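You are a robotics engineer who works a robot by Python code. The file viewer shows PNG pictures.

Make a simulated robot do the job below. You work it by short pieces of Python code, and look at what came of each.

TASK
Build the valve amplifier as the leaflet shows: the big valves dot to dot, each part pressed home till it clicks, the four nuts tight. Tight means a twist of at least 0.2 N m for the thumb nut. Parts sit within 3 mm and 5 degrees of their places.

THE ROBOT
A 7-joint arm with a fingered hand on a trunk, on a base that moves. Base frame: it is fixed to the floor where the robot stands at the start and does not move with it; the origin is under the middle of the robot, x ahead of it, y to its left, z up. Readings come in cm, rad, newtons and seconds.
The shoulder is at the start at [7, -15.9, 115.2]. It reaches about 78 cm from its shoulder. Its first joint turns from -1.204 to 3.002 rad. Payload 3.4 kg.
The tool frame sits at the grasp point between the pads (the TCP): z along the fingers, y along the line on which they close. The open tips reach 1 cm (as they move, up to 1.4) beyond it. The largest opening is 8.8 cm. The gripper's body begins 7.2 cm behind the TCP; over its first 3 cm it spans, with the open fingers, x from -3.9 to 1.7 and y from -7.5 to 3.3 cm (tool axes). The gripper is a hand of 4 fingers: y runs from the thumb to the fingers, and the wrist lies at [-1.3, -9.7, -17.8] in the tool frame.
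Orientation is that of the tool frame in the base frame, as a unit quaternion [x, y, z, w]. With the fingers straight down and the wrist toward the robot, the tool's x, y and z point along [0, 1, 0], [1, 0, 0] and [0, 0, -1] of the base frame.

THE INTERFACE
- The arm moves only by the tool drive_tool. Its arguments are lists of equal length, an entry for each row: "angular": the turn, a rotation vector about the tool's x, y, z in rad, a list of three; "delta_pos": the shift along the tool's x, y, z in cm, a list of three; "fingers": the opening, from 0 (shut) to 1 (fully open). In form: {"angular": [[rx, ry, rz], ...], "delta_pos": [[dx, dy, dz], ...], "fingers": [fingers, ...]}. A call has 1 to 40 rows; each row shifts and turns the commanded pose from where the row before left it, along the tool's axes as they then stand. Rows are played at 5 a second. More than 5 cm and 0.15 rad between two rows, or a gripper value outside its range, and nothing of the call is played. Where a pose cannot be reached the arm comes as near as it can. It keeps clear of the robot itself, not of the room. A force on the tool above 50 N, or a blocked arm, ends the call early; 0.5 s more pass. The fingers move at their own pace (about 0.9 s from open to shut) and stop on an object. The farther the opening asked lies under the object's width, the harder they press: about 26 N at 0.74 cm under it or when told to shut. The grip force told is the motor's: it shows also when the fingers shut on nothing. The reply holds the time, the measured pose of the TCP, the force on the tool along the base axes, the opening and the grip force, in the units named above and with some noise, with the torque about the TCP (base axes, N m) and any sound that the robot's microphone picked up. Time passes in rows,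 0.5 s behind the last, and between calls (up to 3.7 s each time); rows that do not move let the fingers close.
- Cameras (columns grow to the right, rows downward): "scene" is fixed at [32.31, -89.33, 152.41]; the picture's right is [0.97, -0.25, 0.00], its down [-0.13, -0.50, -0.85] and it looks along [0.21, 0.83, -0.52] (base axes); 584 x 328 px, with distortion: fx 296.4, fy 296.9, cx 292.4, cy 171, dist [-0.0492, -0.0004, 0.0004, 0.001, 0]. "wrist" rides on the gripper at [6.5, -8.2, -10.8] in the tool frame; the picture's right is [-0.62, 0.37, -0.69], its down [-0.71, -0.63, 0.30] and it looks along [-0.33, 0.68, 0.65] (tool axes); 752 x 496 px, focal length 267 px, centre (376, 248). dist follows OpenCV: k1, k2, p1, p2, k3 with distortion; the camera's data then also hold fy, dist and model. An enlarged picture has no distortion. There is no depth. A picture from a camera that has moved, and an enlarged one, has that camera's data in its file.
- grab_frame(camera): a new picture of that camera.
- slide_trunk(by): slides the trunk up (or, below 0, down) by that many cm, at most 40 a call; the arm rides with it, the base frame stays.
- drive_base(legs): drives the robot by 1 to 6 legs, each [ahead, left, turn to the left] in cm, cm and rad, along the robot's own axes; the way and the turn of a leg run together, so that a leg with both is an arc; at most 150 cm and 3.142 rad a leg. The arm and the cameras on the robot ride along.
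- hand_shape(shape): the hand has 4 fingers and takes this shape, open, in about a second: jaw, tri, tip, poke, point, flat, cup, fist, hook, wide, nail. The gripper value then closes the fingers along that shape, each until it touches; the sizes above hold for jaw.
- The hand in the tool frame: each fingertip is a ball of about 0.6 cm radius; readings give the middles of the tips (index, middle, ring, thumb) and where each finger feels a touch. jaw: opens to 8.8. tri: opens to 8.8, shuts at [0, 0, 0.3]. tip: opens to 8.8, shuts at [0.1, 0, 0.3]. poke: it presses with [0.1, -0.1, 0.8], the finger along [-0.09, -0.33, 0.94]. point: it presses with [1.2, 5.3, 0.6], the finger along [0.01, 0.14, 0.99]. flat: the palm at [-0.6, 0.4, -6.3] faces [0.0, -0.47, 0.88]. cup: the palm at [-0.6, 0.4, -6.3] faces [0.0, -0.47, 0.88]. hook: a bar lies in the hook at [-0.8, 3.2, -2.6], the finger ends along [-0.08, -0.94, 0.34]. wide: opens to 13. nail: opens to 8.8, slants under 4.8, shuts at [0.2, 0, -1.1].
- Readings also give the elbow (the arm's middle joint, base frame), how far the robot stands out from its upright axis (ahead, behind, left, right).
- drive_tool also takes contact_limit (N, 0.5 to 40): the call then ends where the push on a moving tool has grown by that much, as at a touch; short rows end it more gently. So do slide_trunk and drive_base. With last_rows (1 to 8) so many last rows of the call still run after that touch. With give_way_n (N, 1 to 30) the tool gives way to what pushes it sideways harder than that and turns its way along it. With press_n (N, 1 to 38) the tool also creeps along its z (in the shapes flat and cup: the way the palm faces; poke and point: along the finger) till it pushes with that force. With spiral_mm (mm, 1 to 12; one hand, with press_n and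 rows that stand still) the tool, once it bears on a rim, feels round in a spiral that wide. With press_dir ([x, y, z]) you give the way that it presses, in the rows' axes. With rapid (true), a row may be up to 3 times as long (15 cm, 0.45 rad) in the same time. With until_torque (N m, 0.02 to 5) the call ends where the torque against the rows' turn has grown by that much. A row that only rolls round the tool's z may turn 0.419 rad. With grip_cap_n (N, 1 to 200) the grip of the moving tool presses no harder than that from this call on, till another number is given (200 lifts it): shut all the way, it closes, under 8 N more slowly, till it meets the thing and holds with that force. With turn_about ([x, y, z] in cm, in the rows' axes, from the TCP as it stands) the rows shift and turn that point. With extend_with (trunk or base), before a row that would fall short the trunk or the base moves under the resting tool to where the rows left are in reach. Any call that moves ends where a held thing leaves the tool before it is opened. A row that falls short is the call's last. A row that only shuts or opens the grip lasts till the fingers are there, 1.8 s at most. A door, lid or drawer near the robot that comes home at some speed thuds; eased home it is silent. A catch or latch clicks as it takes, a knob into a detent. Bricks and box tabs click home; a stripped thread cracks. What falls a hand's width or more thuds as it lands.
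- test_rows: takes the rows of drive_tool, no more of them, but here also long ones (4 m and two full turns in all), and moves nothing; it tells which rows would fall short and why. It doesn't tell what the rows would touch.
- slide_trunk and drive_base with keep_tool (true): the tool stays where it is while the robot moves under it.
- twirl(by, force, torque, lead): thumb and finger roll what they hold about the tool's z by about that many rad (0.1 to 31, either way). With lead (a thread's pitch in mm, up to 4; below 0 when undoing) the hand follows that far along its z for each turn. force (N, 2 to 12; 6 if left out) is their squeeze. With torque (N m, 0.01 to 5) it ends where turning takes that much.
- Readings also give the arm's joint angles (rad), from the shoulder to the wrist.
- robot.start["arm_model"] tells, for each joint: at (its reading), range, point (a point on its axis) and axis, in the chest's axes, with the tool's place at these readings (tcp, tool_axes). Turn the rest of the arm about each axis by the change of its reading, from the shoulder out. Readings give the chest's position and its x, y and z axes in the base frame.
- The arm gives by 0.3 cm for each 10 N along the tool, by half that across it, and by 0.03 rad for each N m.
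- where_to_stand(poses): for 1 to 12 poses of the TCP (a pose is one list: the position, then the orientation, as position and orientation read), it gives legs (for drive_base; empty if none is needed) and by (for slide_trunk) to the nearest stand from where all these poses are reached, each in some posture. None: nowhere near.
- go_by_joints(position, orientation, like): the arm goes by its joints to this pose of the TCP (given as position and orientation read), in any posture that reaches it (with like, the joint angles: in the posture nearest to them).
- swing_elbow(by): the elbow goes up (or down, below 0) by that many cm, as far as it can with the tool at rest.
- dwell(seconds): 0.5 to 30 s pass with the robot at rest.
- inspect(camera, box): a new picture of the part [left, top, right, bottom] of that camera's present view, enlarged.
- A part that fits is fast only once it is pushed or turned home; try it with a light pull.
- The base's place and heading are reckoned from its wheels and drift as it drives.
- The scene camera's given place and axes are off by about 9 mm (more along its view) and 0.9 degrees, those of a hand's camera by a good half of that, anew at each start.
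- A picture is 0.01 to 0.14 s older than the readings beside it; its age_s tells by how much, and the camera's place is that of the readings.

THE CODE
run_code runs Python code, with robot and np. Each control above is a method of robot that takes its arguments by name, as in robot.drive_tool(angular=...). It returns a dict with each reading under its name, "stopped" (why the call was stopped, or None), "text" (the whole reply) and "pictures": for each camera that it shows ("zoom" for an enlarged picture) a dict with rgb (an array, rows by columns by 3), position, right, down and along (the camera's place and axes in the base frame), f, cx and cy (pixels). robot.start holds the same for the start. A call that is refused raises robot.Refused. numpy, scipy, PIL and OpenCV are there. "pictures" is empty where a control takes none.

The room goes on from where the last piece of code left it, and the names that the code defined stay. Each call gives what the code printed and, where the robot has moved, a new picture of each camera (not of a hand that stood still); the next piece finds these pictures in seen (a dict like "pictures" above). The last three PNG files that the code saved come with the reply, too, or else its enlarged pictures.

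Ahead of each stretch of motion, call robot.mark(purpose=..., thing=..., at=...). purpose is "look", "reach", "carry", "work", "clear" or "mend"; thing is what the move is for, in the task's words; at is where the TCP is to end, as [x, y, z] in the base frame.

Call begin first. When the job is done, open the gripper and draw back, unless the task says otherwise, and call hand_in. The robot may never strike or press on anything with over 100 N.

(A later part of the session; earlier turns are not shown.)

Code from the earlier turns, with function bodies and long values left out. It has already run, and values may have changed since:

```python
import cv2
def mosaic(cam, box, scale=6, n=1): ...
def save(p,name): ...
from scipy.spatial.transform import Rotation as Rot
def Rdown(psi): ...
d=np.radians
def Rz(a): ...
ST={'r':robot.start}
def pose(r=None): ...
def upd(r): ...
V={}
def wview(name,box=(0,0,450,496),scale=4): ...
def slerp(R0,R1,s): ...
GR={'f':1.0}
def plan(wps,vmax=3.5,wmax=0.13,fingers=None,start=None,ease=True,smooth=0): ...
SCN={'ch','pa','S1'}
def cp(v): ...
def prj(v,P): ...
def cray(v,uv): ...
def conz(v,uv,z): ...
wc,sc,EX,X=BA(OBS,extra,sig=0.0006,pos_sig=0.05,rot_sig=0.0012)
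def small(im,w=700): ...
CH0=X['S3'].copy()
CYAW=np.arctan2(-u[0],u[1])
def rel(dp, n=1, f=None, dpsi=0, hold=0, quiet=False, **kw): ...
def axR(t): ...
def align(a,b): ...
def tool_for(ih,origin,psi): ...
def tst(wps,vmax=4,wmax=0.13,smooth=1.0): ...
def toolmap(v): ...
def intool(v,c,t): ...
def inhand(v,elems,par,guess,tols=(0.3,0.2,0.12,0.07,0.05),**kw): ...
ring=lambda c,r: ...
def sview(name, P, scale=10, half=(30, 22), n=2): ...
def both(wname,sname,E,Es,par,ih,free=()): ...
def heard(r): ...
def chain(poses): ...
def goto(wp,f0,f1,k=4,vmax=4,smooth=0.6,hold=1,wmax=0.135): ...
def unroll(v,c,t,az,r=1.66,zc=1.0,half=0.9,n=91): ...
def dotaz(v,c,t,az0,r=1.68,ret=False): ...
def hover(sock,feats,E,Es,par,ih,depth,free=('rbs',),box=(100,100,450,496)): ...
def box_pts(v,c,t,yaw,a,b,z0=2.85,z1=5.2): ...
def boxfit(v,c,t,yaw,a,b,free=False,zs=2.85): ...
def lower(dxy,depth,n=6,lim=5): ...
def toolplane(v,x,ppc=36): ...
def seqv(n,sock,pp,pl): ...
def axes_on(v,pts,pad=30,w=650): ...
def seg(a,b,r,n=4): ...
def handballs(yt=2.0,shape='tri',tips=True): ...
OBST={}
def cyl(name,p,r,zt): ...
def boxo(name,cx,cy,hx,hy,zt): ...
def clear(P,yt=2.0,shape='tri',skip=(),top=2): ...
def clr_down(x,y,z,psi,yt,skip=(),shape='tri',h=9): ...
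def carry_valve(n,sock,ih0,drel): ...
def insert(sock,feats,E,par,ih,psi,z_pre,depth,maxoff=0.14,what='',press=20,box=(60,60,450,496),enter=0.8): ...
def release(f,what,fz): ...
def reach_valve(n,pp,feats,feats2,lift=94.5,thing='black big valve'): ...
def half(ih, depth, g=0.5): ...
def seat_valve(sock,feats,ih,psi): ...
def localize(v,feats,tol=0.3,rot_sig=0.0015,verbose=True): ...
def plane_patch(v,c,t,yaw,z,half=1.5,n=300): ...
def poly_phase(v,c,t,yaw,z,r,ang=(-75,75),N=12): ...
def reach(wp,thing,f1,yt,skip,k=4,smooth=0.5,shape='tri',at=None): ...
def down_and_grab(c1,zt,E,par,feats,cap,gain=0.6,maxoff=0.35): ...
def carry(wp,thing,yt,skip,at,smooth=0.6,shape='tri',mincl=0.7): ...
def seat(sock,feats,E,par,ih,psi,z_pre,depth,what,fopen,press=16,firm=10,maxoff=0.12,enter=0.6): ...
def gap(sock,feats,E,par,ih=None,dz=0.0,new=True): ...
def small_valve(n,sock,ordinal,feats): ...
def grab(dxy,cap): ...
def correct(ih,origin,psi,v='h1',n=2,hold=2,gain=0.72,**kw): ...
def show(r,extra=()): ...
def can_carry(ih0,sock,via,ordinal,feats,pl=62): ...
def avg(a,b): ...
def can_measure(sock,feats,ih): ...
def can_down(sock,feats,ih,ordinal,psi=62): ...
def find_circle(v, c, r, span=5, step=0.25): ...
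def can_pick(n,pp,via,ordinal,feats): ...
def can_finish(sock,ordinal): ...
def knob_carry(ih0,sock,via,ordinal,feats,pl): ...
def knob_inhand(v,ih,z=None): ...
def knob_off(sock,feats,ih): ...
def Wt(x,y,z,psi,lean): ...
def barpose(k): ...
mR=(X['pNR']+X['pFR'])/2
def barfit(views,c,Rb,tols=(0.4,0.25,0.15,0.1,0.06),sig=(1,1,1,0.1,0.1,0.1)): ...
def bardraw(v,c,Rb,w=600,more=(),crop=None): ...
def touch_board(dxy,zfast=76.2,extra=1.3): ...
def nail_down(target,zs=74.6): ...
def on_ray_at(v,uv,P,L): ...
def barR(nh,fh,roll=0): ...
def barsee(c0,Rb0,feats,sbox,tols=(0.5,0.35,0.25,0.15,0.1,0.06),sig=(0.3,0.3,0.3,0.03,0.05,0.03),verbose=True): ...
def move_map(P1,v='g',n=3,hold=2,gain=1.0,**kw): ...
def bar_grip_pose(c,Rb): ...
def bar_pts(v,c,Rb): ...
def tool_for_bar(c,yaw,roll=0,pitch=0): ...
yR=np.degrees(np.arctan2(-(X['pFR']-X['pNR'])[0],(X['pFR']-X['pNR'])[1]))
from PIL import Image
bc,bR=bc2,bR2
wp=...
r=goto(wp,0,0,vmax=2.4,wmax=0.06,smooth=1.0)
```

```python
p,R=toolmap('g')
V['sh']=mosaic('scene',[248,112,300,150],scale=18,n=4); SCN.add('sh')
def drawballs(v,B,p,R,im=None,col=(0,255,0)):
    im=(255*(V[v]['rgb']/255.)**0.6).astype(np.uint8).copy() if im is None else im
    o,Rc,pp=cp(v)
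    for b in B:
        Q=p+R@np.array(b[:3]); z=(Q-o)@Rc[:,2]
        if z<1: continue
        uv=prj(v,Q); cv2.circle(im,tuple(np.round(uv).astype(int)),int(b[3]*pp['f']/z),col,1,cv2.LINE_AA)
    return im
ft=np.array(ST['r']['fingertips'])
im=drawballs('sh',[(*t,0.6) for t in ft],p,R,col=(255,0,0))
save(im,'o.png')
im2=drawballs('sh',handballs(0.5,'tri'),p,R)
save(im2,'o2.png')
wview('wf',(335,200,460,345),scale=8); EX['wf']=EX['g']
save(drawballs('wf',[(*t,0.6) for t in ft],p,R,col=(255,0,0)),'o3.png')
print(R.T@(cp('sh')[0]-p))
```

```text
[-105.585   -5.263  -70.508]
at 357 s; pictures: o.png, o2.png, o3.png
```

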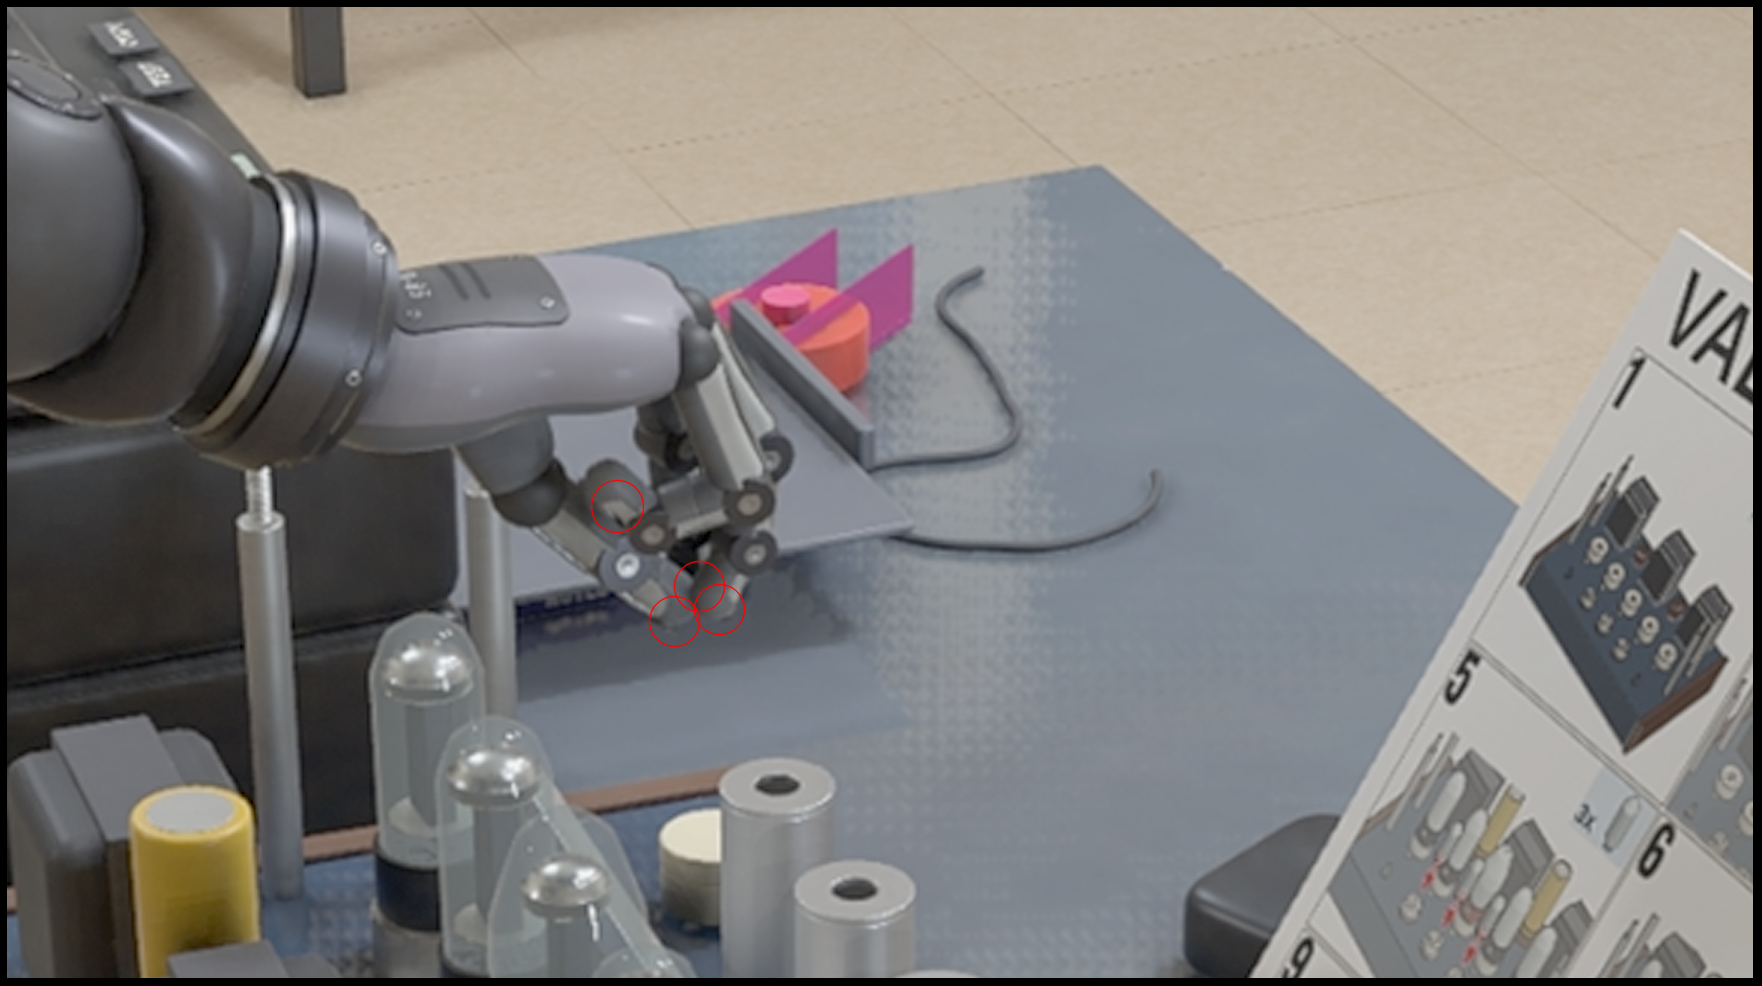

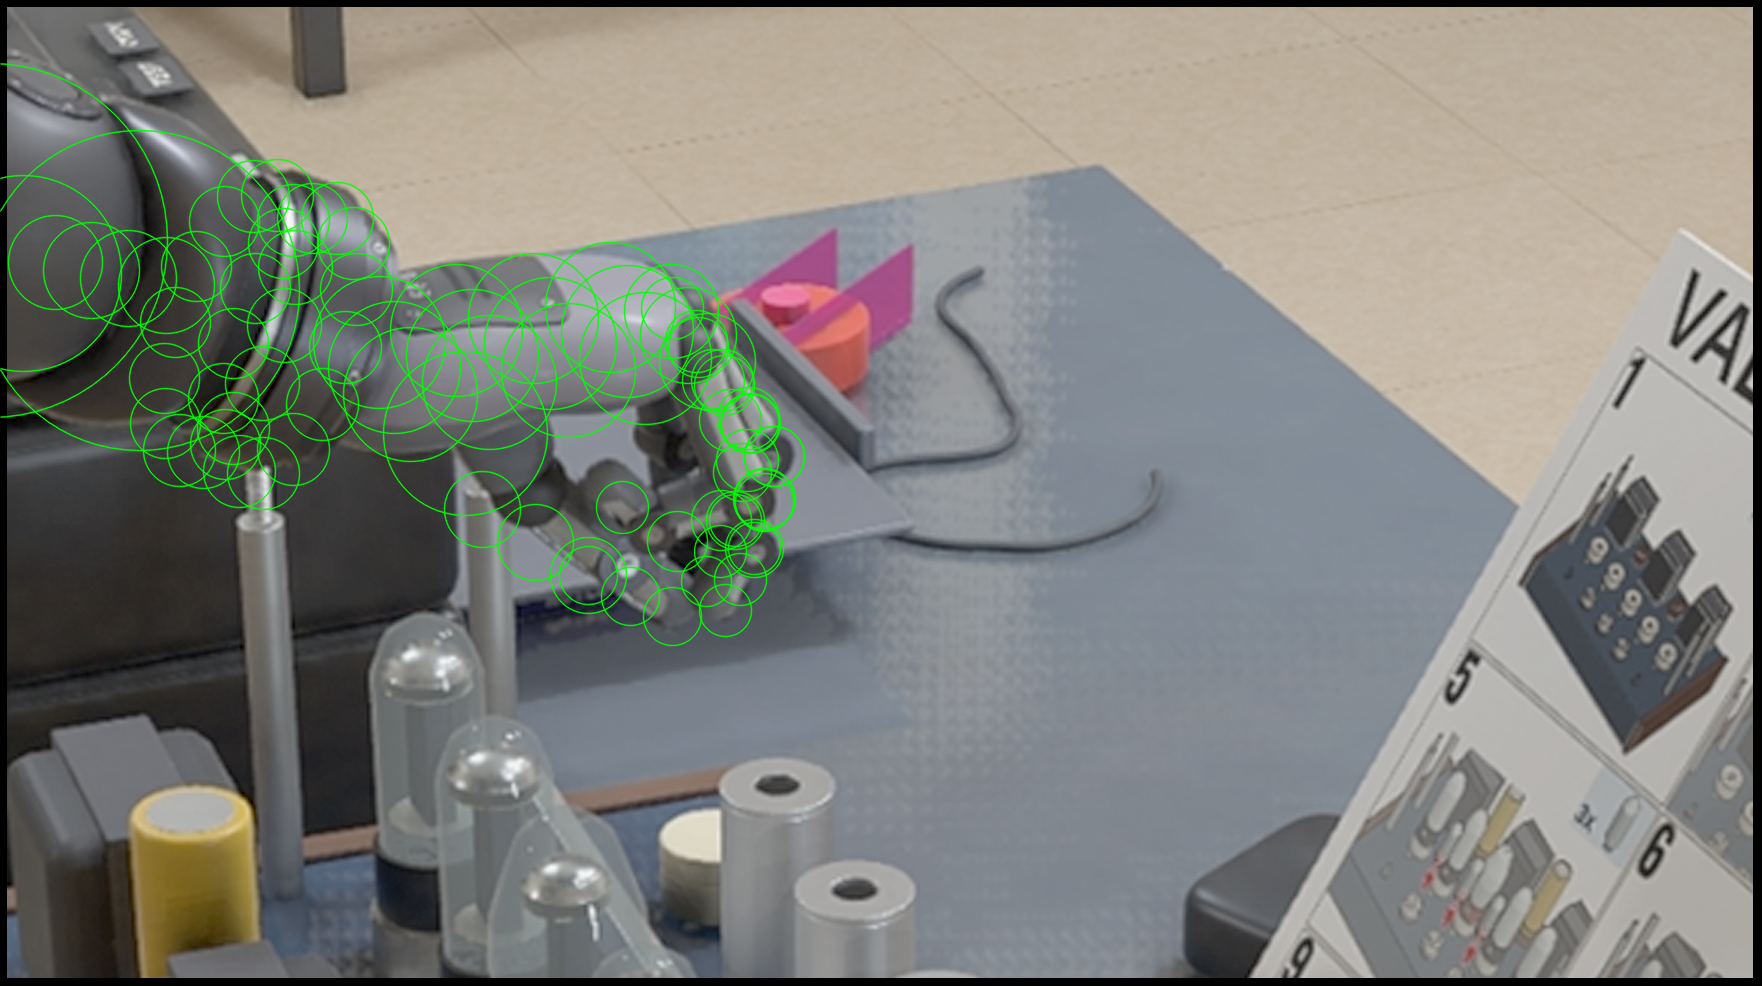

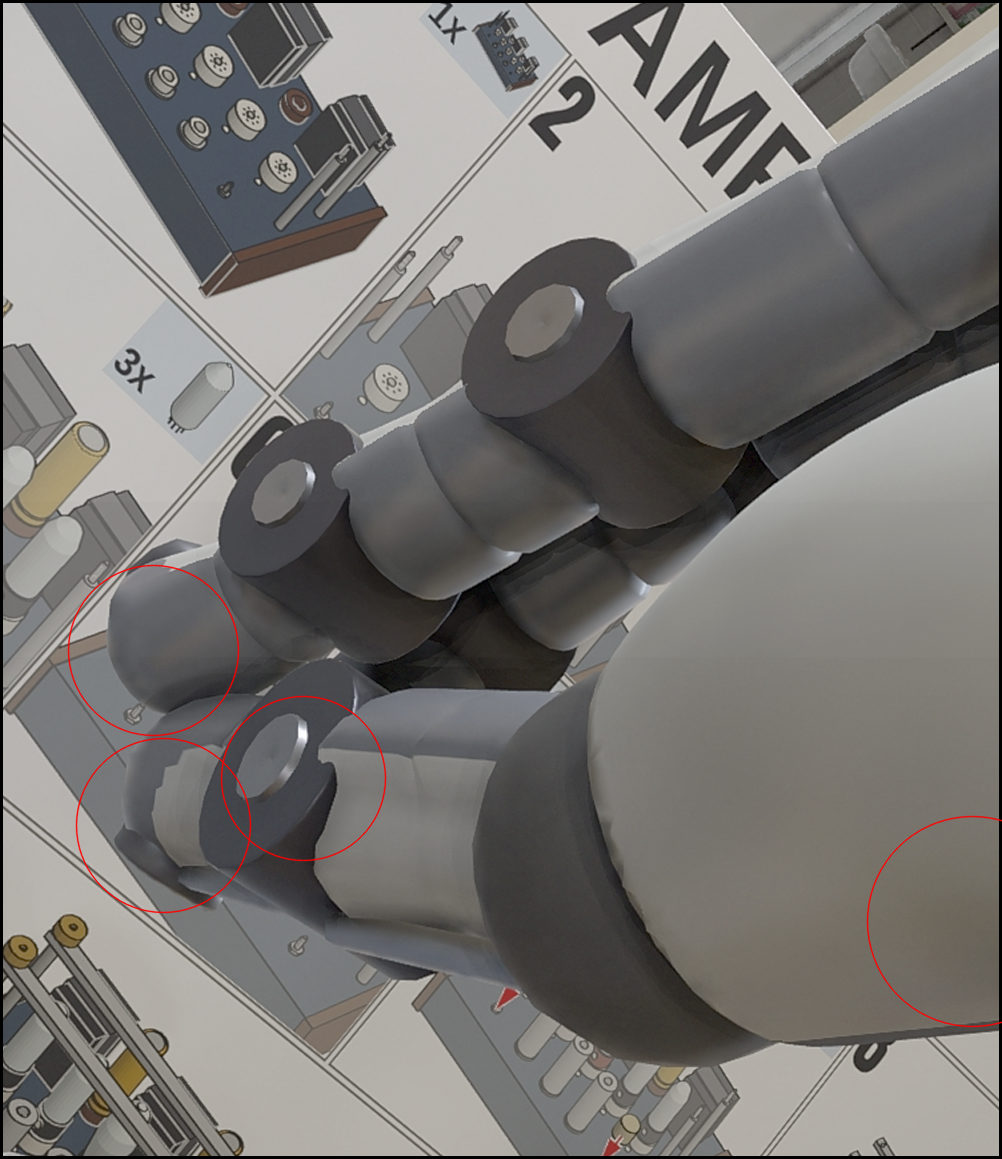

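```python
def tray(v,uv):
    o,dv=cray(v,np.array(uv,float)); return R.T@(o-p),R.T@dv
def onx(v,uv,x):
    o,dv=tray(v,uv); return o+dv*(x-o[0])/dv[0]
def tri2(a,b):
    A=np.zeros((3,3));bb=np.zeros(3)
    for o,dv in (a,b):
        dv=dv/np.linalg.norm(dv);M=np.eye(3)-np.outer(dv,dv);A+=M;bb+=M@o
    x=np.linalg.solve(A,bb); return x,[float(np.linalg.norm(np.cross(x-o,dv/np.linalg.norm(dv)))) for o,dv in (a,b)]
print('thumb MCP',tri2(tray('sh',(525,492)),tray('wf',(705,872))))
print('thumb tip',tri2(tray('sh',(667,603)),tray('wf',(205,790))))
print('thumb IP',tri2(tray('sh',(630,552)),tray('wf',(320,810))))
print('thumb IP disc',onx('sh',(627,567),-0.7),onx('wf',(272,757),0.7))
print('thumb base',onx('sh',(500,440),0))
print('index PIP/DIP/tip',onx('wf',(545,320),1.6),onx('wf',(282,490),1.5),onx('wf',(188,635),0.78))
print('mid PIP/DIP',onx('sh',(772,458),-1.6),onx('sh',(755,552),-1.4),onx('sh',(720,597),-0.7))
print('ring MCP/PIP/DIP/tip',onx('sh',(690,350),-2.9),onx('sh',(750,502),-3.3),onx('sh',(652,533),-3.0),onx('sh',(612,488),-2.1))
print('palm top',[onx('sh',u,x).round(1) for u,x in [((400,270),0),((560,255),0),((670,270),0)]])
print('palm bottom',[onx('sh',u,x).round(1) for u,x in [((360,448),-3),((450,440),-3),((600,412),-3),((680,390),-3)]])
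Image.fromarray(np.zeros((8,8,3),np.uint8)).save('o.png')
```

```text
thumb MCP (array([ 0.175, -2.219, -4.751]), [0.04806261237611939, 0.048062612376114824])
thumb tip (array([ 0.144, -0.572, -0.115]), [0.0243049260914933, 0.024304926091497776])
thumb IP (array([ 0.258, -0.937, -1.666]), [0.19037397207649676, 0.19037397207650178])
thumb IP disc [-0.7   -1.05  -2.094] [ 0.7   -1.106 -1.606]
thumb base [ 0.    -2.183 -6.372]
index PIP/DIP/tip [ 1.6    1.072 -3.593] [ 1.5    0.488 -1.536] [0.78  0.352 0.001]
mid PIP/DIP [-1.6    3.066 -3.282] [-1.4    1.72  -1.132] [-0.7    0.539 -0.06 ]
ring MCP/PIP/DIP/tip [-2.9    2.434 -7.693] [-3.3    2.022 -3.648] [-3.    -0.269 -4.053] [-2.1   -0.541 -5.065]
palm top [array([  0. ,  -2.3, -11.5]), array([ 0. ,  1. , -9.8]), array([ 0. ,  3.1, -8. ])]
palm bottom [array([-3. , -5.1, -9.8]), array([-3. , -3.2, -8.8]), array([-3. , -0. , -7.5]), array([-3. ,  1.8, -7. ])]
at 357 s; pictures: o.png
```

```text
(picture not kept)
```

```python
def handballs2(yt=1.4,shape='tip'):
    B=[(-1.3,-9.7,-17.8,3.8),(-1.3,-7.5,-15,3.5),(7.3,-9.8,-12.3,2.3)]+seg((6,-9,-12.8),(2,-7,-13),1.1)
    for c0 in ((-1.3,-5.3,-12.0),(-1.3,-6.2,-13.2)):
        for a in np.linspace(0,2*np.pi,14,endpoint=False): B.append((*(np.array(c0)+3.0*(np.cos(a)*np.array([1,0,0])+np.sin(a)*np.array([0,0.8,-0.6]))),0.8))
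    for x in (-2.4,-1.0,0.3): B+=seg((x,-3.5,-10),(x,1.5,-7.8),1.5,4)+[(x,2.6,-7.3,1.0)]
    k=yt-0.5; ip=(0.1,-1.05-0.8*k,-1.8); mc=(0.15,-2.2-0.45*k,-4.75)
    B+=seg((0,-2.2-0.25*k,-6.6),mc,1.25,2)+seg(mc,ip,0.85,4)+seg(ip,(0.05,-yt,0.15),0.66,4)
    for x in {'tri':(0.72,-0.75),'tip':(0.25,)}[shape]:
        pip=(x*1.3+(0.3 if shape=='tip' else 0),3.07+0.55*k,-3.3);dip=(x*1.1,1.75+0.8*k,-1.15)
        B+=seg((0.9 if x>0 else -0.9,2.6,-7.3),pip,0.8,5)+seg(pip,dip,0.78,4)+seg(dip,(x,yt,0.15),0.62,3)
    for x in {'tri':(-2.5,),'tip':(-1.05,-2.5)}[shape]:
        B+=seg((x,2.5,-7.3),(x-0.1,2.05,-3.5),0.8,4)+seg((x-0.1,2.05,-3.5),(x+0.15,-0.3,-3.8),0.78,3)+[(x+0.35,-0.55,-5,0.6)]
    return np.array(B)
RC=Rz(CYAW); 
def ch(u,v,z): q=CH0+RC@np.array([u,v,0.]); return np.array([q[0],q[1],z])
def unch(P): q=(np.array(P)-CH0)@RC; return np.array([q[0],q[1],P[2]])
def clear2(P,yt=1.4,shape='tip',skip=('deck',),top=3,B=None):
    p_,R_=P; B=handballs2(yt,shape) if B is None else B; Q=B[:,:3]@R_.T+p_; out=[]
    for n,o in OBST.items():
        if n in skip or n in ('ts1','ts2','ts3'): continue
        if o[0]=='c':
            dh=np.hypot(Q[:,0]-o[1],Q[:,1]-o[2])
            if n[0]=='v': dist=np.hypot(dh,np.maximum(Q[:,2]-(91.1-1.2),0))-1.5-B[:,3]; out.append((round(float(dist.min()),2),n)); continue
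            dh=dh-o[3]; dz=Q[:,2]-o[4]
        else:
            q=(Q-CH0)@RC; ex=np.abs(q[:,0]-o[1])-o[3]; ey=np.abs(q[:,1]-o[2])-o[4]; dh=np.hypot(np.maximum(ex,0),np.maximum(ey,0))+np.minimum(np.maximum(ex,ey),0); dz=Q[:,2]-o[5]
        dist=np.hypot(np.maximum(dh,0),np.maximum(dz,0))+np.minimum(np.maximum(dh,dz),0)-B[:,3]; out.append((round(float(dist.min()),2),n))
    return sorted(out)[:top]
def Rh(dpsi,lean,tilt):
    # lean>0: wrist toward +u ; tilt>0: hand top toward +v
    return RC@Rz(dpsi)@Rot.from_rotvec([0,d(lean),0]).as_matrix()@Rot.from_rotvec([0,0,0]).as_matrix()@Rot.from_rotvec([-d(tilt),0,0]).as_matrix()@Rdown(0)
print(Rh(0,10,0)[:,2],Rh(0,0,10)[:,2],Rz(10)[0])
B=handballs2(1.45); res=[]
for v0 in np.arange(-15.5,-8,0.5):
  for dp in (-20,-10,0,10,20):
    for le in (0,5,10,15):
      for ti in (-10,0,10,20,30):
        P=(ch(4.5,v0,81.85),Rh(dp,le,ti)); cl=clear2(P,B=B); res.append((cl[0][0],v0,dp,le,ti,cl))
res.sort(reverse=True)
for x in res[:12]: print(x)
print()
for x in [x for x in res if x[2]==0][:8]: print(x)
Image.fromarray(np.zeros((8,8,3),np.uint8)).save('o.png')
```

```text
[-0.173 -0.019 -0.985] [ 0.019 -0.173 -0.985] [-0.839  0.544  0.   ]
(0.92, np.float64(-13.0), -20, 10, 30, [(0.92, 'ktone'), (0.96, 'pNRb'), (1.26, 'pNR')])
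(0.92, np.float64(-13.0), -20, 5, 30, [(0.92, 'ktone'), (1.06, 'pNRb'), (1.36, 'pNR')])
(0.86, np.float64(-13.0), -20, 15, 30, [(0.86, 'ktone'), (0.92, 'pNRb'), (1.22, 'pNR')])
(0.84, np.float64(-13.0), -20, 0, 30, [(0.84, 'ktone'), (0.94, 'cs2'), (0.95, 'cs3')])
(0.84, np.float64(-13.5), -20, 0, 30, [(0.84, 'pNRb'), (0.85, 'cs2'), (0.9, 'ktone')])
(0.74, np.float64(-13.5), -20, 5, 30, [(0.74, 'pNRb'), (0.85, 'ktone'), (1.04, 'pNR')])
(0.73, np.float64(-13.5), -20, 15, 30, [(0.73, 'pNRb'), (0.78, 'ktone'), (1.03, 'pNR')])
(0.71, np.float64(-13.5), -20, 10, 30, [(0.71, 'pNRb'), (0.81, 'ktone'), (1.01, 'pNR')])
(0.7, np.float64(-9.5), 0, 15, 0, [(0.7, 'ktone'), (0.72, 'cs3'), (1.49, 'vS5')])
(0.7, np.float64(-9.5), 0, 10, 0, [(0.7, 'vS5'), (0.71, 'ktone'), (0.75, 'cs3')])
(0.65, np.float64(-12.5), -20, 5, 20, [(0.65, 'ktone'), (0.8, 'pNRb'), (1.1, 'pNR')])
(0.65, np.float64(-14.0), -20, 15, 30, [(0.65, 'pNRb'), (0.78, 'ktone'), (0.95, 'pNR')])

(0.7, np.float64(-9.5), 0, 15, 0, [(0.7, 'ktone'), (0.72, 'cs3'), (1.49, 'vS5')])
(0.7, np.float64(-9.5), 0, 10, 0, [(0.7, 'vS5'), (0.71, 'ktone'), (0.75, 'cs3')])
(0.44, np.float64(-9.5), 0, 10, -10, [(0.44, 'ktone'), (0.44, 'vS5'), (0.62, 'pNR')])
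(0.39, np.float64(-9.0), 0, 10, -10, [(0.39, 'vS5'), (0.54, 'ktone'), (0.87, 'cs3')])
(0.31, np.float64(-8.5), 0, 15, -10, [(0.31, 'ktone'), (0.37, 'cs3'), (1.06, 'vS5')])
(0.31, np.float64(-9.0), 0, 15, 0, [(0.31, 'cs3'), (0.8, 'ktone'), (1.47, 'vS4')])
(0.31, np.float64(-9.0), 0, 15, -10, [(0.31, 'ktone'), (0.87, 'cs3'), (0.92, 'pNR')])
(0.31, np.float64(-9.5), 0, 15, -10, [(0.31, 'ktone'), (0.45, 'pNR'), (1.01, 'vS5')])
at 357 s; pictures: o.png
```

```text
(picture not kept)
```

```python
def Rh(dpsi,lean,tilt):
    return RC@Rz(d(dpsi))@Rot.from_rotvec([0,d(lean),0]).as_matrix()@Rot.from_rotvec([-d(tilt),0,0]).as_matrix()@Rdown(0)
B=handballs2(1.45); res=[]
for v0 in np.arange(-15.5,-8,0.25):
  for dp in (-15,-7,0,7,15):
    for le in (5,10,15):
      for ti in (-10,-5,0,5,10,20,30):
        P=(ch(4.5,v0,81.85),Rh(dp,le,ti)); cl=clear2(P,B=B); res.append((cl[0][0],float(v0),dp,le,ti,cl))
res.sort(reverse=True)
for x in res[:12]: print(x)
print()
for x in [x for x in res if x[2]==0][:8]: print(x)
Image.fromarray(np.zeros((8,8,3),np.uint8)).save('o.png')
```

```text
(0.79, -9.5, 7, 10, -5, [(0.79, 'cs3'), (0.8, 'ktone'), (0.8, 'vS5')])
(0.7, -9.5, 0, 15, 0, [(0.7, 'ktone'), (0.72, 'cs3'), (1.49, 'vS5')])
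(0.7, -9.5, 0, 10, 0, [(0.7, 'vS5'), (0.71, 'ktone'), (0.75, 'cs3')])
(0.66, -9.0, -7, 15, 0, [(0.66, 'cs3'), (0.8, 'ktone'), (1.34, 'vS5')])
(0.65, -8.75, -15, 15, 0, [(0.65, 'ktone'), (0.86, 'cs3'), (1.18, 'vS4')])
(0.65, -9.75, 7, 10, -5, [(0.65, 'vS5'), (0.7, 'ktone'), (1.02, 'pNR')])
(0.64, -8.5, -15, 15, 0, [(0.64, 'cs3'), (0.8, 'ktone'), (1.05, 'vS4')])
(0.63, -8.75, -15, 10, 0, [(0.63, 'vS5'), (0.69, 'ktone'), (0.76, 'vS4')])
(0.62, -8.5, -15, 10, 0, [(0.62, 'cs3'), (0.62, 'vS4'), (0.74, 'vS5')])
(0.62, -9.0, -7, 10, 0, [(0.62, 'vS5'), (0.7, 'cs3'), (0.88, 'ktone')])
(0.61, -9.25, -7, 15, 0, [(0.61, 'ktone'), (0.88, 'cs3'), (1.3, 'vS5')])
(0.57, -8.25, -15, 15, -5, [(0.57, 'ktone'), (0.73, 'cs3'), (0.77, 'vS5')])

(0.7, -9.5, 0, 15, 0, [(0.7, 'ktone'), (0.72, 'cs3'), (1.49, 'vS5')])
(0.7, -9.5, 0, 10, 0, [(0.7, 'vS5'), (0.71, 'ktone'), (0.75, 'cs3')])
(0.57, -9.0, 0, 15, -5, [(0.57, 'ktone'), (0.73, 'cs3'), (1.3, 'vS5')])
(0.57, -9.25, 0, 15, -5, [(0.57, 'ktone'), (0.98, 'cs3'), (1.31, 'vS5')])
(0.57, -9.5, 0, 15, -5, [(0.57, 'ktone'), (1.23, 'cs3'), (1.25, 'vS5')])
(0.55, -9.5, 0, 10, -5, [(0.55, 'vS5'), (0.6, 'ktone'), (1.22, 'cs3')])
(0.52, -9.25, 0, 10, 0, [(0.52, 'cs3'), (0.72, 'vS5'), (0.96, 'ktone')])
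(0.51, -9.25, 0, 15, 0, [(0.51, 'cs3'), (0.8, 'ktone'), (1.51, 'vS5')])
at 357 s; pictures: o.png
```

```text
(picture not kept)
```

```python
RG=Rh(3,12,-2); PG=ch(4.5,-9.5,81.8)
for z in (92,90,88,86,84,83,81.8): print(z,clear2((ch(4.5,-9.5,z),RG),1.48))
p0,R0=pose(); print(unch(p0),clear2((p0,R0),5.0))
wp=[(ch(4.3,-6,95.5),slerp(R0,RG,0.7)),(ch(4.5,-9.5,93),RG),(ch(4.5,-9.5,89.5),RG)]
for P in plan(wp,2.5,0.135,smooth=0.6): print(unch(P[0]).round(1),clear2(P,3.0,top=1))
RL=Rh(0,20,25)
print(chain(wp+[(PG,RG),(ch(4.7,-11,96),RL),(ch(4.7,-24,95),RL),(ch(4.7,-32,85),Rh(0,25,5)),(ch(4.7,-43.5,77.5),Rh(0,35,-10))]))
Image.fromarray(np.zeros((8,8,3),np.uint8)).save('o.png')
```

```text
92 [(2.45, 'vS5'), (2.94, 'vS4'), (3.6, 'cs3')]
90 [(1.87, 'vS5'), (2.1, 'cs3'), (2.42, 'vS4')]
88 [(1.18, 'cs3'), (1.71, 'vS5'), (2.28, 'vS4')]
86 [(0.92, 'cs3'), (1.35, 'vS5'), (1.99, 'vS4')]
84 [(0.91, 'cs3'), (1.14, 'vS5'), (1.39, 'ktone')]
83 [(0.86, 'cs3'), (0.88, 'ktone'), (1.14, 'vS5')]
81.8 [(0.81, 'ktone'), (0.82, 'cs3'), (1.02, 'vS5')]
[ 3.191  0.173 96.58 ] [(2.5, 'r'), (4.7, 'r_b'), (5.19, 'vS2')]
[ 3.3 -0.7 96.4] [(3.35, 'r')]
[ 3.7 -2.4 96.1] [(3.52, 'r')]
[ 4.  -4.1 95.8] [(3.72, 'vS4')]
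[ 4.2 -5.8 95.4] [(3.34, 'vS4')]
[ 4.4 -7.7 94.3] [(2.91, 'vS4')]
[ 4.5 -9.2 92.8] [(2.54, 'vS5')]
[ 4.5 -9.5 90.7] [(1.08, 'vS5')]
[ 4.5 -9.5 89.5] [(0.84, 'vS5')]
None
at 357 s; pictures: scene, wrist, o.png
```

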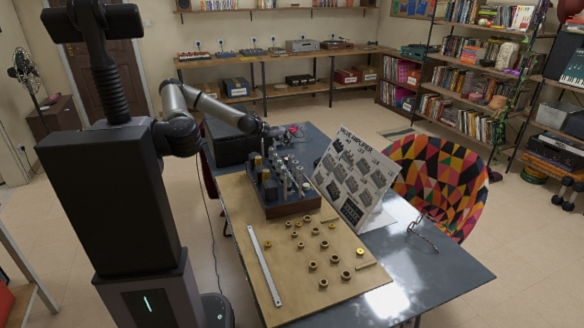

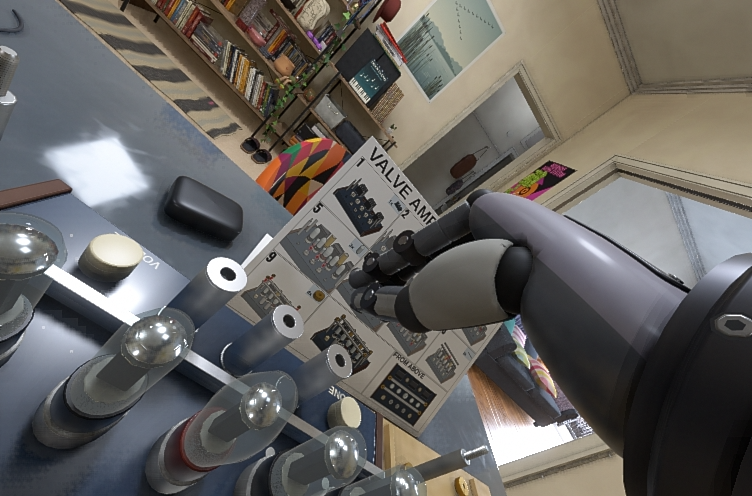

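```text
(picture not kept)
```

```python
robot.mark(purpose='mend',thing='bar',at=[float(x) for x in ch(4.5,-9.5,90)])
r=upd(robot.hand_shape(shape='tip')); GR['f']=1; show(r,['fingertips'])
wp=[(ch(4.3,-6,95.5),slerp(pose()[1],RG,0.7)),(ch(4.5,-9.5,93),RG),(ch(4.5,-9.5,90),RG)]
r=goto(wp,0.2,0.2,vmax=2.5,smooth=0.6,hold=2); show(r,['fingertips'])
wview('g',(0,0,620,496),scale=3); localize('g',['pNL','pNR','pFL','pFR','cs1','cs2','cs3','n2','n3','n4','D5','D4'])
p,R=toolmap('g'); print(unch(p))
V['sh']=mosaic('scene',[255,130,320,200],scale=12,n=3)
ft=np.array(ST['r']['fingertips'])
im=drawballs('sh',handballs2(1.48),p,R); save(im,'o2.png')
save(small(drawballs('g',handballs2(1.48)[50:],p,R),1300) if False else cv2.resize(drawballs('g',handballs2(1.48)[50:],p,R),None,fx=0.7,fy=0.7,interpolation=cv2.INTER_AREA),'o.png')
```

```text
t 357.4 p [57.41 23.33 96.57] psi 4.3 F [-0.1, 0.3, -0.1] w 8.08 g 0.1 | fingertips [[0.23, 4.67, 0.37], [-0.77, -0.36, -3.8], [-2.05, -0.61, -4.65], [0.14, -4.37, 0.32]]
t 359.8 p [59.6  13.72 90.03] psi 9.0 F [-0.6, 0.3, 0.4] w 1.67 g 0.0 mF [-0.05, 0.42, -0.31] | joint angles [2.772, 0.621, -1.018, 1.977, -1.112, -0.042, 1.328] | elbow [39.66, 6.04, 134.29]
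t 359.8 p [59.6  13.72 90.03] psi 9.0 F [-0.6, 0.3, 0.4] w 1.67 g 0.0 mF [-0.05, 0.42, -0.31] | fingertips [[0.1, 1.44, 0.36], [-0.67, -0.25, -3.95], [-2.03, -0.65, -4.56], [0.01, -1.57, 0.32]]
loc g [-0.029 -0.104  0.005] [0.01  0.078 0.001] res mm 0.35 ['pNR', 'cs1', 'cs2', 'cs3', 'n2', 'n3', 'D5', 'D4']
[ 4.278 -9.614 89.918]
at 360 s; pictures: scene, wrist, o2.png, o.png
```

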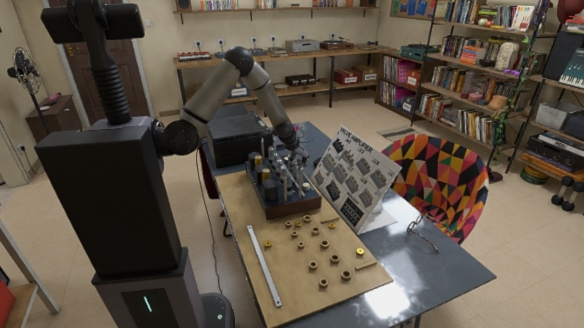

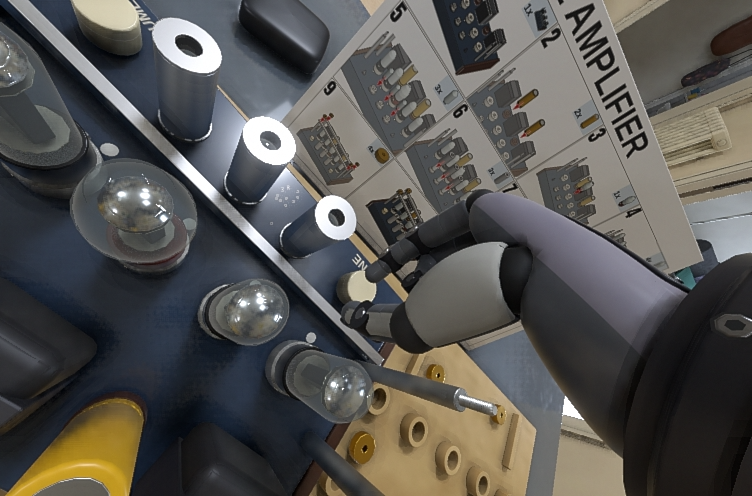

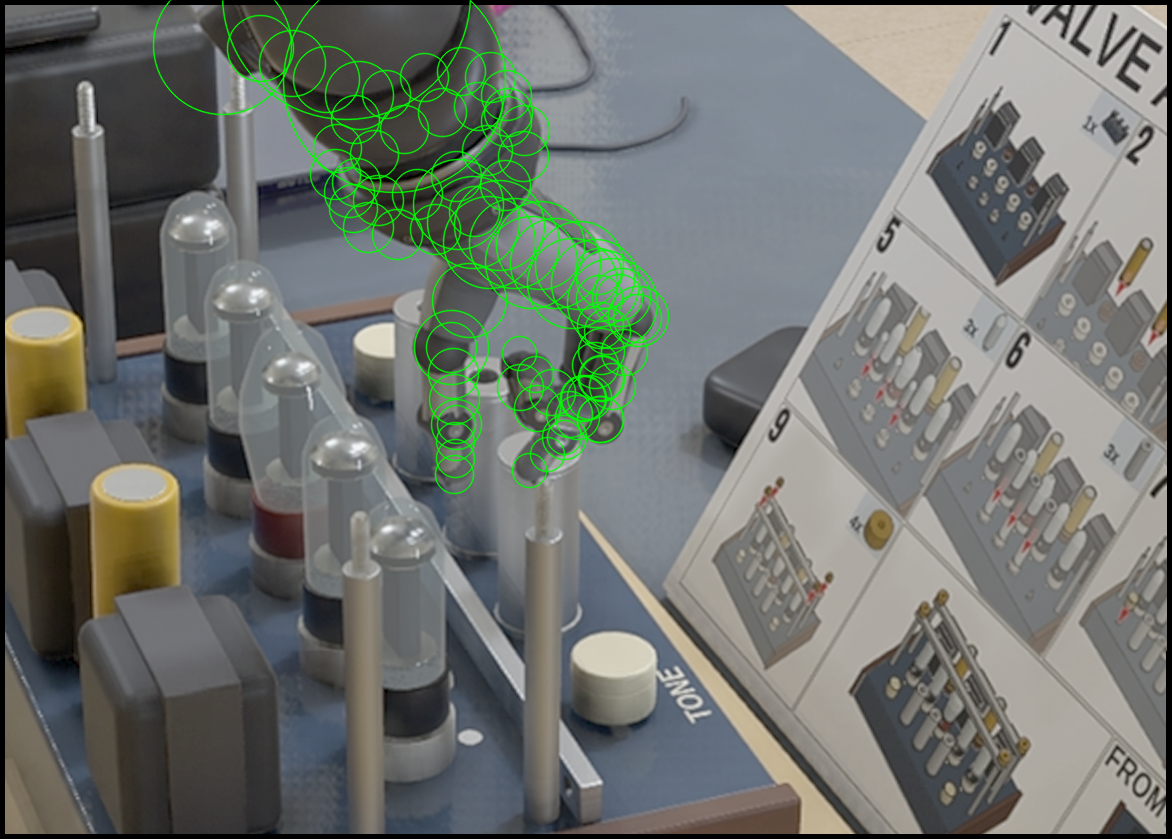

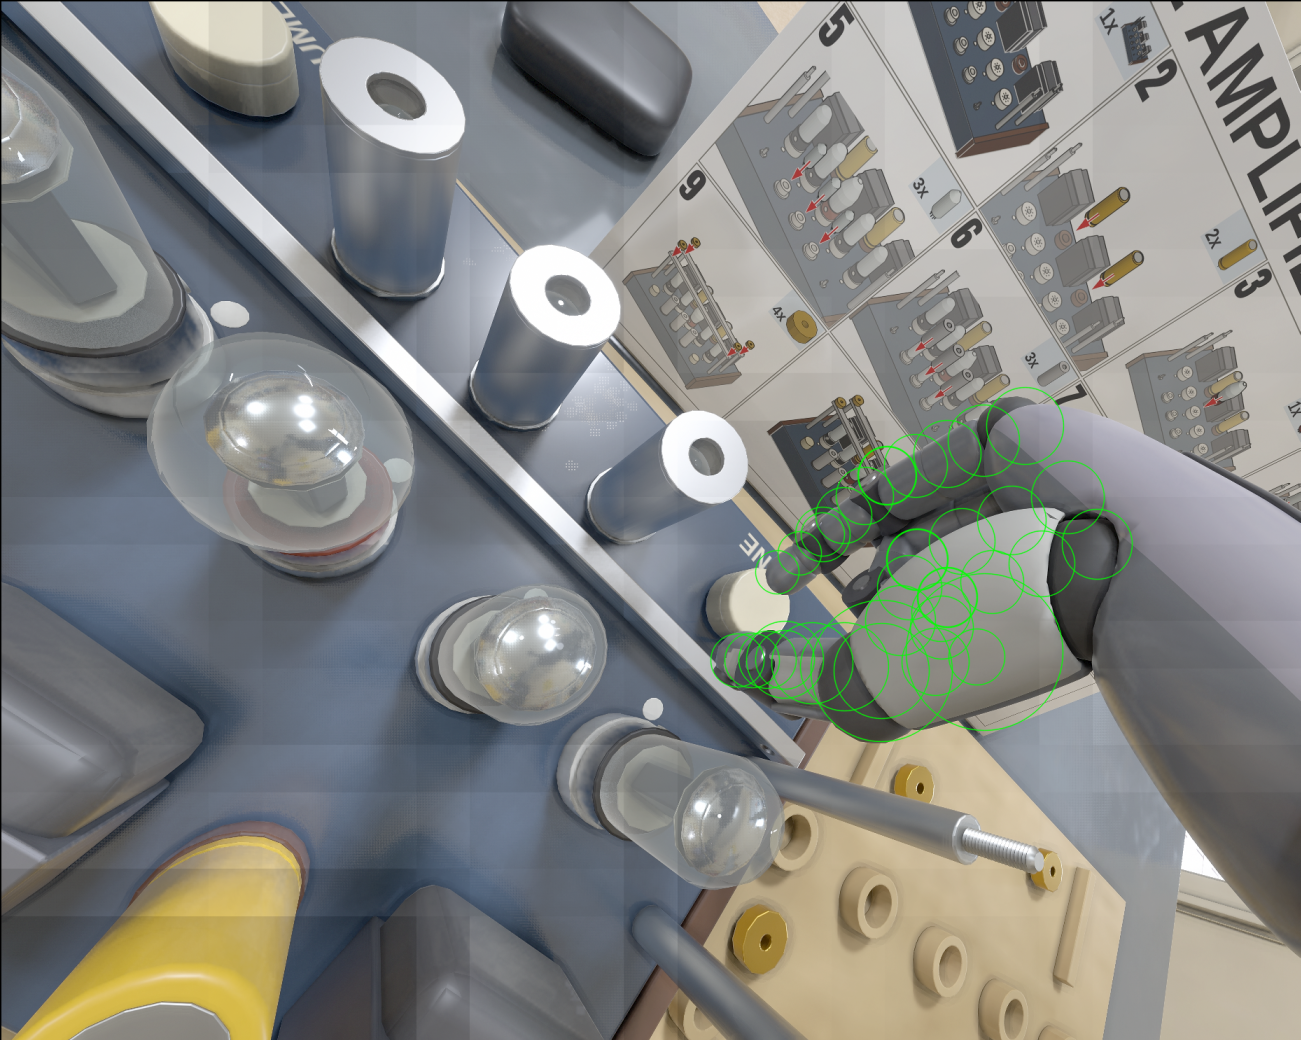

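```python
for uv in [(330,272),(311,293),(522,470),(509,484),(700,635),(690,648)]:
    print(unch(conz('g',np.array(uv,float)/0.7,82.49)).round(2))
RG=Rh(3,9.5,-2)
print(clear2((ch(4.55,-9.5,81.9),RG),1.5))
robot.mark(purpose='mend',thing='bar',at=[float(x) for x in ch(4.55,-9.5,82)])
r=move_map((ch(4.55,-9.5,83.8),RG),v='g',n=5,hold=2,gain=0.85)
wview('g',(0,0,520,496),scale=3); localize('g',['pNL','pNR','pFL','pFR','cs1','cs2','cs3','n2','n3','n4','D5','D4','D3','D2',('s1f',(110,260)),('s2f',(110,260)),('s3f',(110,260))])
p,R=toolmap('g'); ft=np.array(ST['r']['fingertips']); print(unch(p),unch(p+R@ft[0]),unch(p+R@ft[3]),clear2((p-[0,0,1.9],R),1.5))
save(cv2.resize(drawballs('g',[(*t,0.6) for t in ft],p,R),None,fx=0.7,fy=0.7,interpolation=cv2.INTER_AREA),'o.png')
V['sh']=mosaic('scene',[270,150,320,200],scale=14,n=3); save(drawballs('sh',[(*t,0.6) for t in ft],p,R),'o2.png')
```

```text
[ 4.94  5.32 82.49]
[ 4.09  5.   82.49]
[ 4.86 -2.46 82.49]
[ 4.21 -2.56 82.49]
[  5.28 -11.19  82.49]
[  4.64 -11.21  82.49]
[(0.72, 'vS5'), (0.76, 'cs3'), (0.8, 'ktone')]
t 361.3 p [60.04 13.95 83.97] psi 9.6 F [0.6, -0.3, 0.3] w 1.67 g 0.1 mF [-0.05, -0.15, -0.61]
loc g [-0.065 -0.034 -0.017] [ 0.097 -0.009 -0.033] res mm 0.19 ['cs2', 'cs3', 'n3', 'D5', 'D4', 'D3', 's1f', 's2f', 's3f']
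[ 4.722 -9.497 83.993] [ 6.073 -9.309 83.401] [ 3.122 -9.568 83.941] [(0.79, 'cs3'), (0.79, 'ktone'), (1.01, 'vS5')]
at 361 s; pictures: scene, wrist, o.png, o2.png
```

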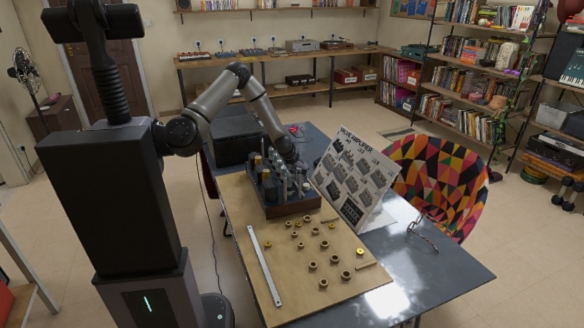

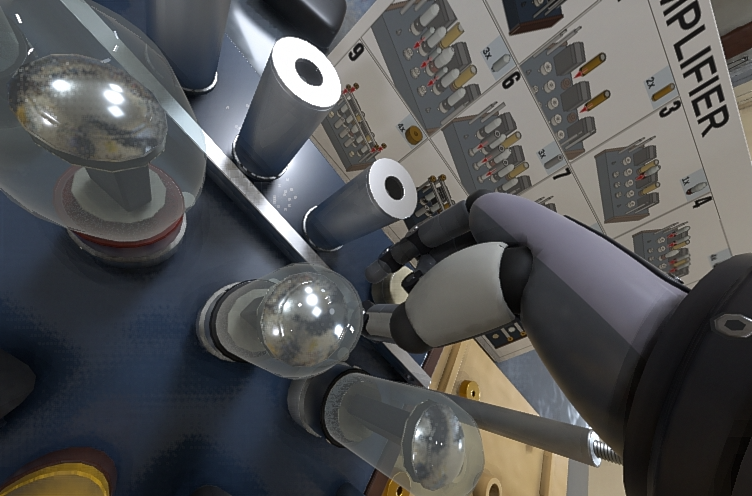

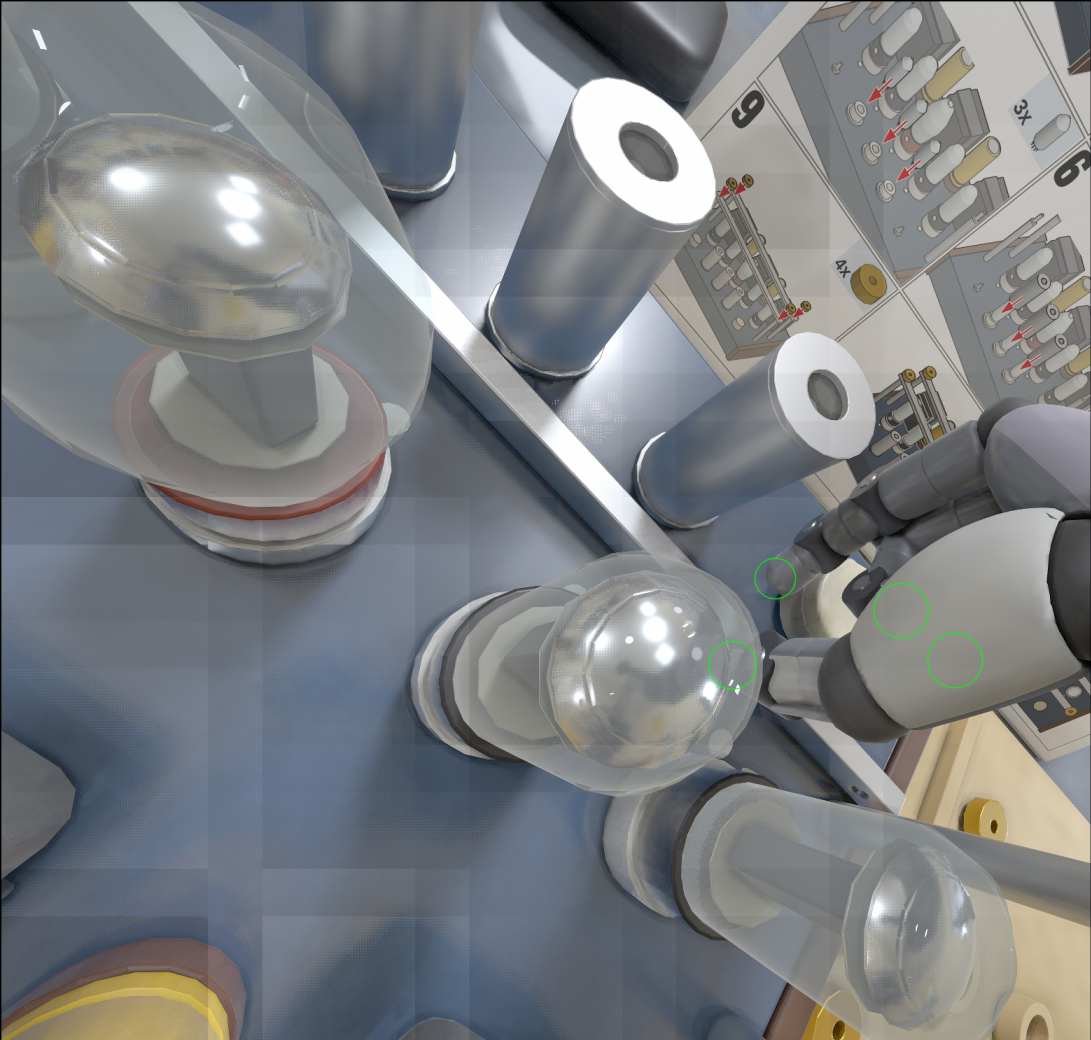

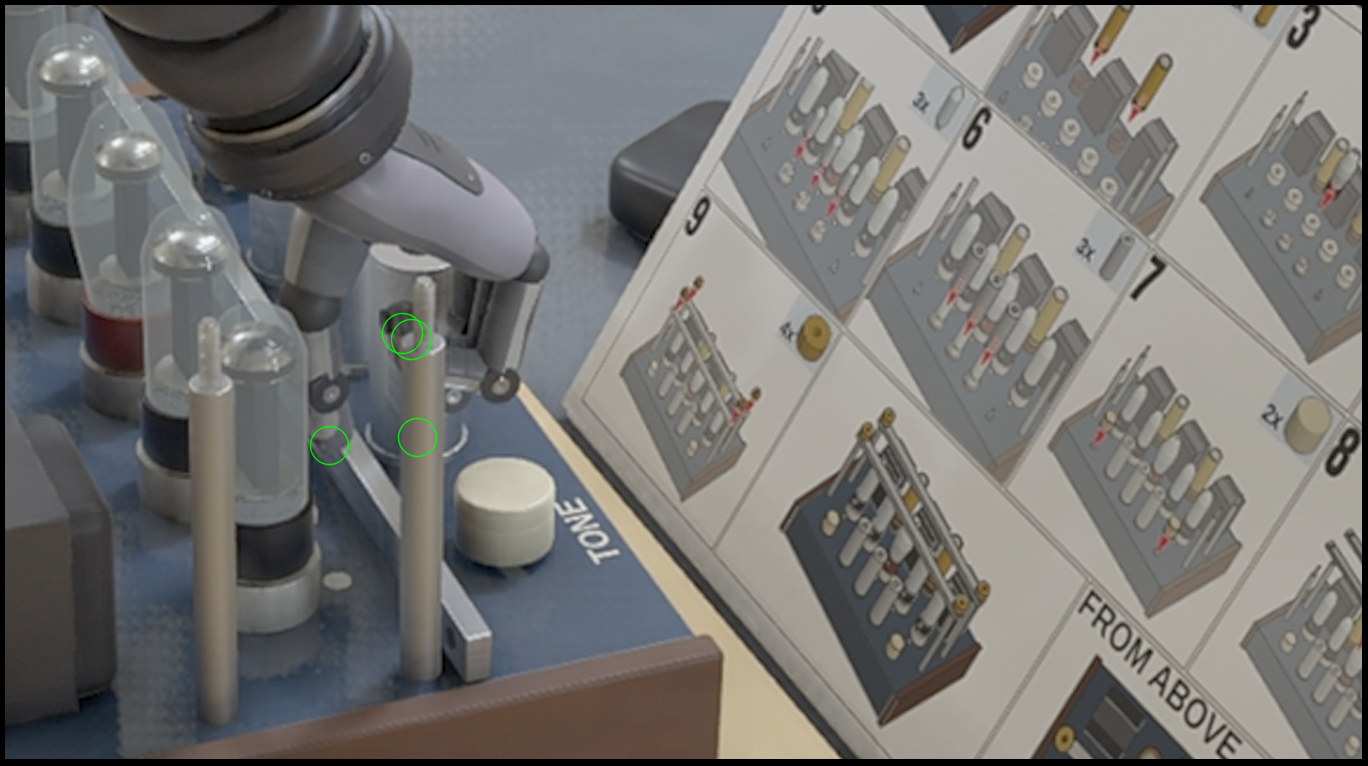

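```python
r=rel([0,0,-1.4],n=2,quiet=True,contact_limit=3); show(r)
if not r['stopped']:
    r=rel([0,0,-1.0],n=6,hold=1,quiet=True,contact_limit=2)
show(r,['fingertips']); print(r.get('touch'), r['stopped'])
V['sh']=mosaic('scene',[275,165,315,200],scale=16,n=3); save(drawballs('sh',[],p,R),'o.png')
```

```text
t 362.6 p [60.06 14.12 82.66] psi 9.6 F [0.1, 0.0, 0.0] w 1.67 g 0.2
t 364.7 p [59.95 13.96 81.81] psi 9.6 F [0.6, -0.7, -0.4] w 1.67 g 0.0 | fingertips [[0.1, 1.44, 0.36], [-0.67, -0.25, -3.95], [-2.03, -0.65, -4.56], [0.01, -1.57, 0.32]]
None None
at 365 s; pictures: scene, wrist, o.png
```

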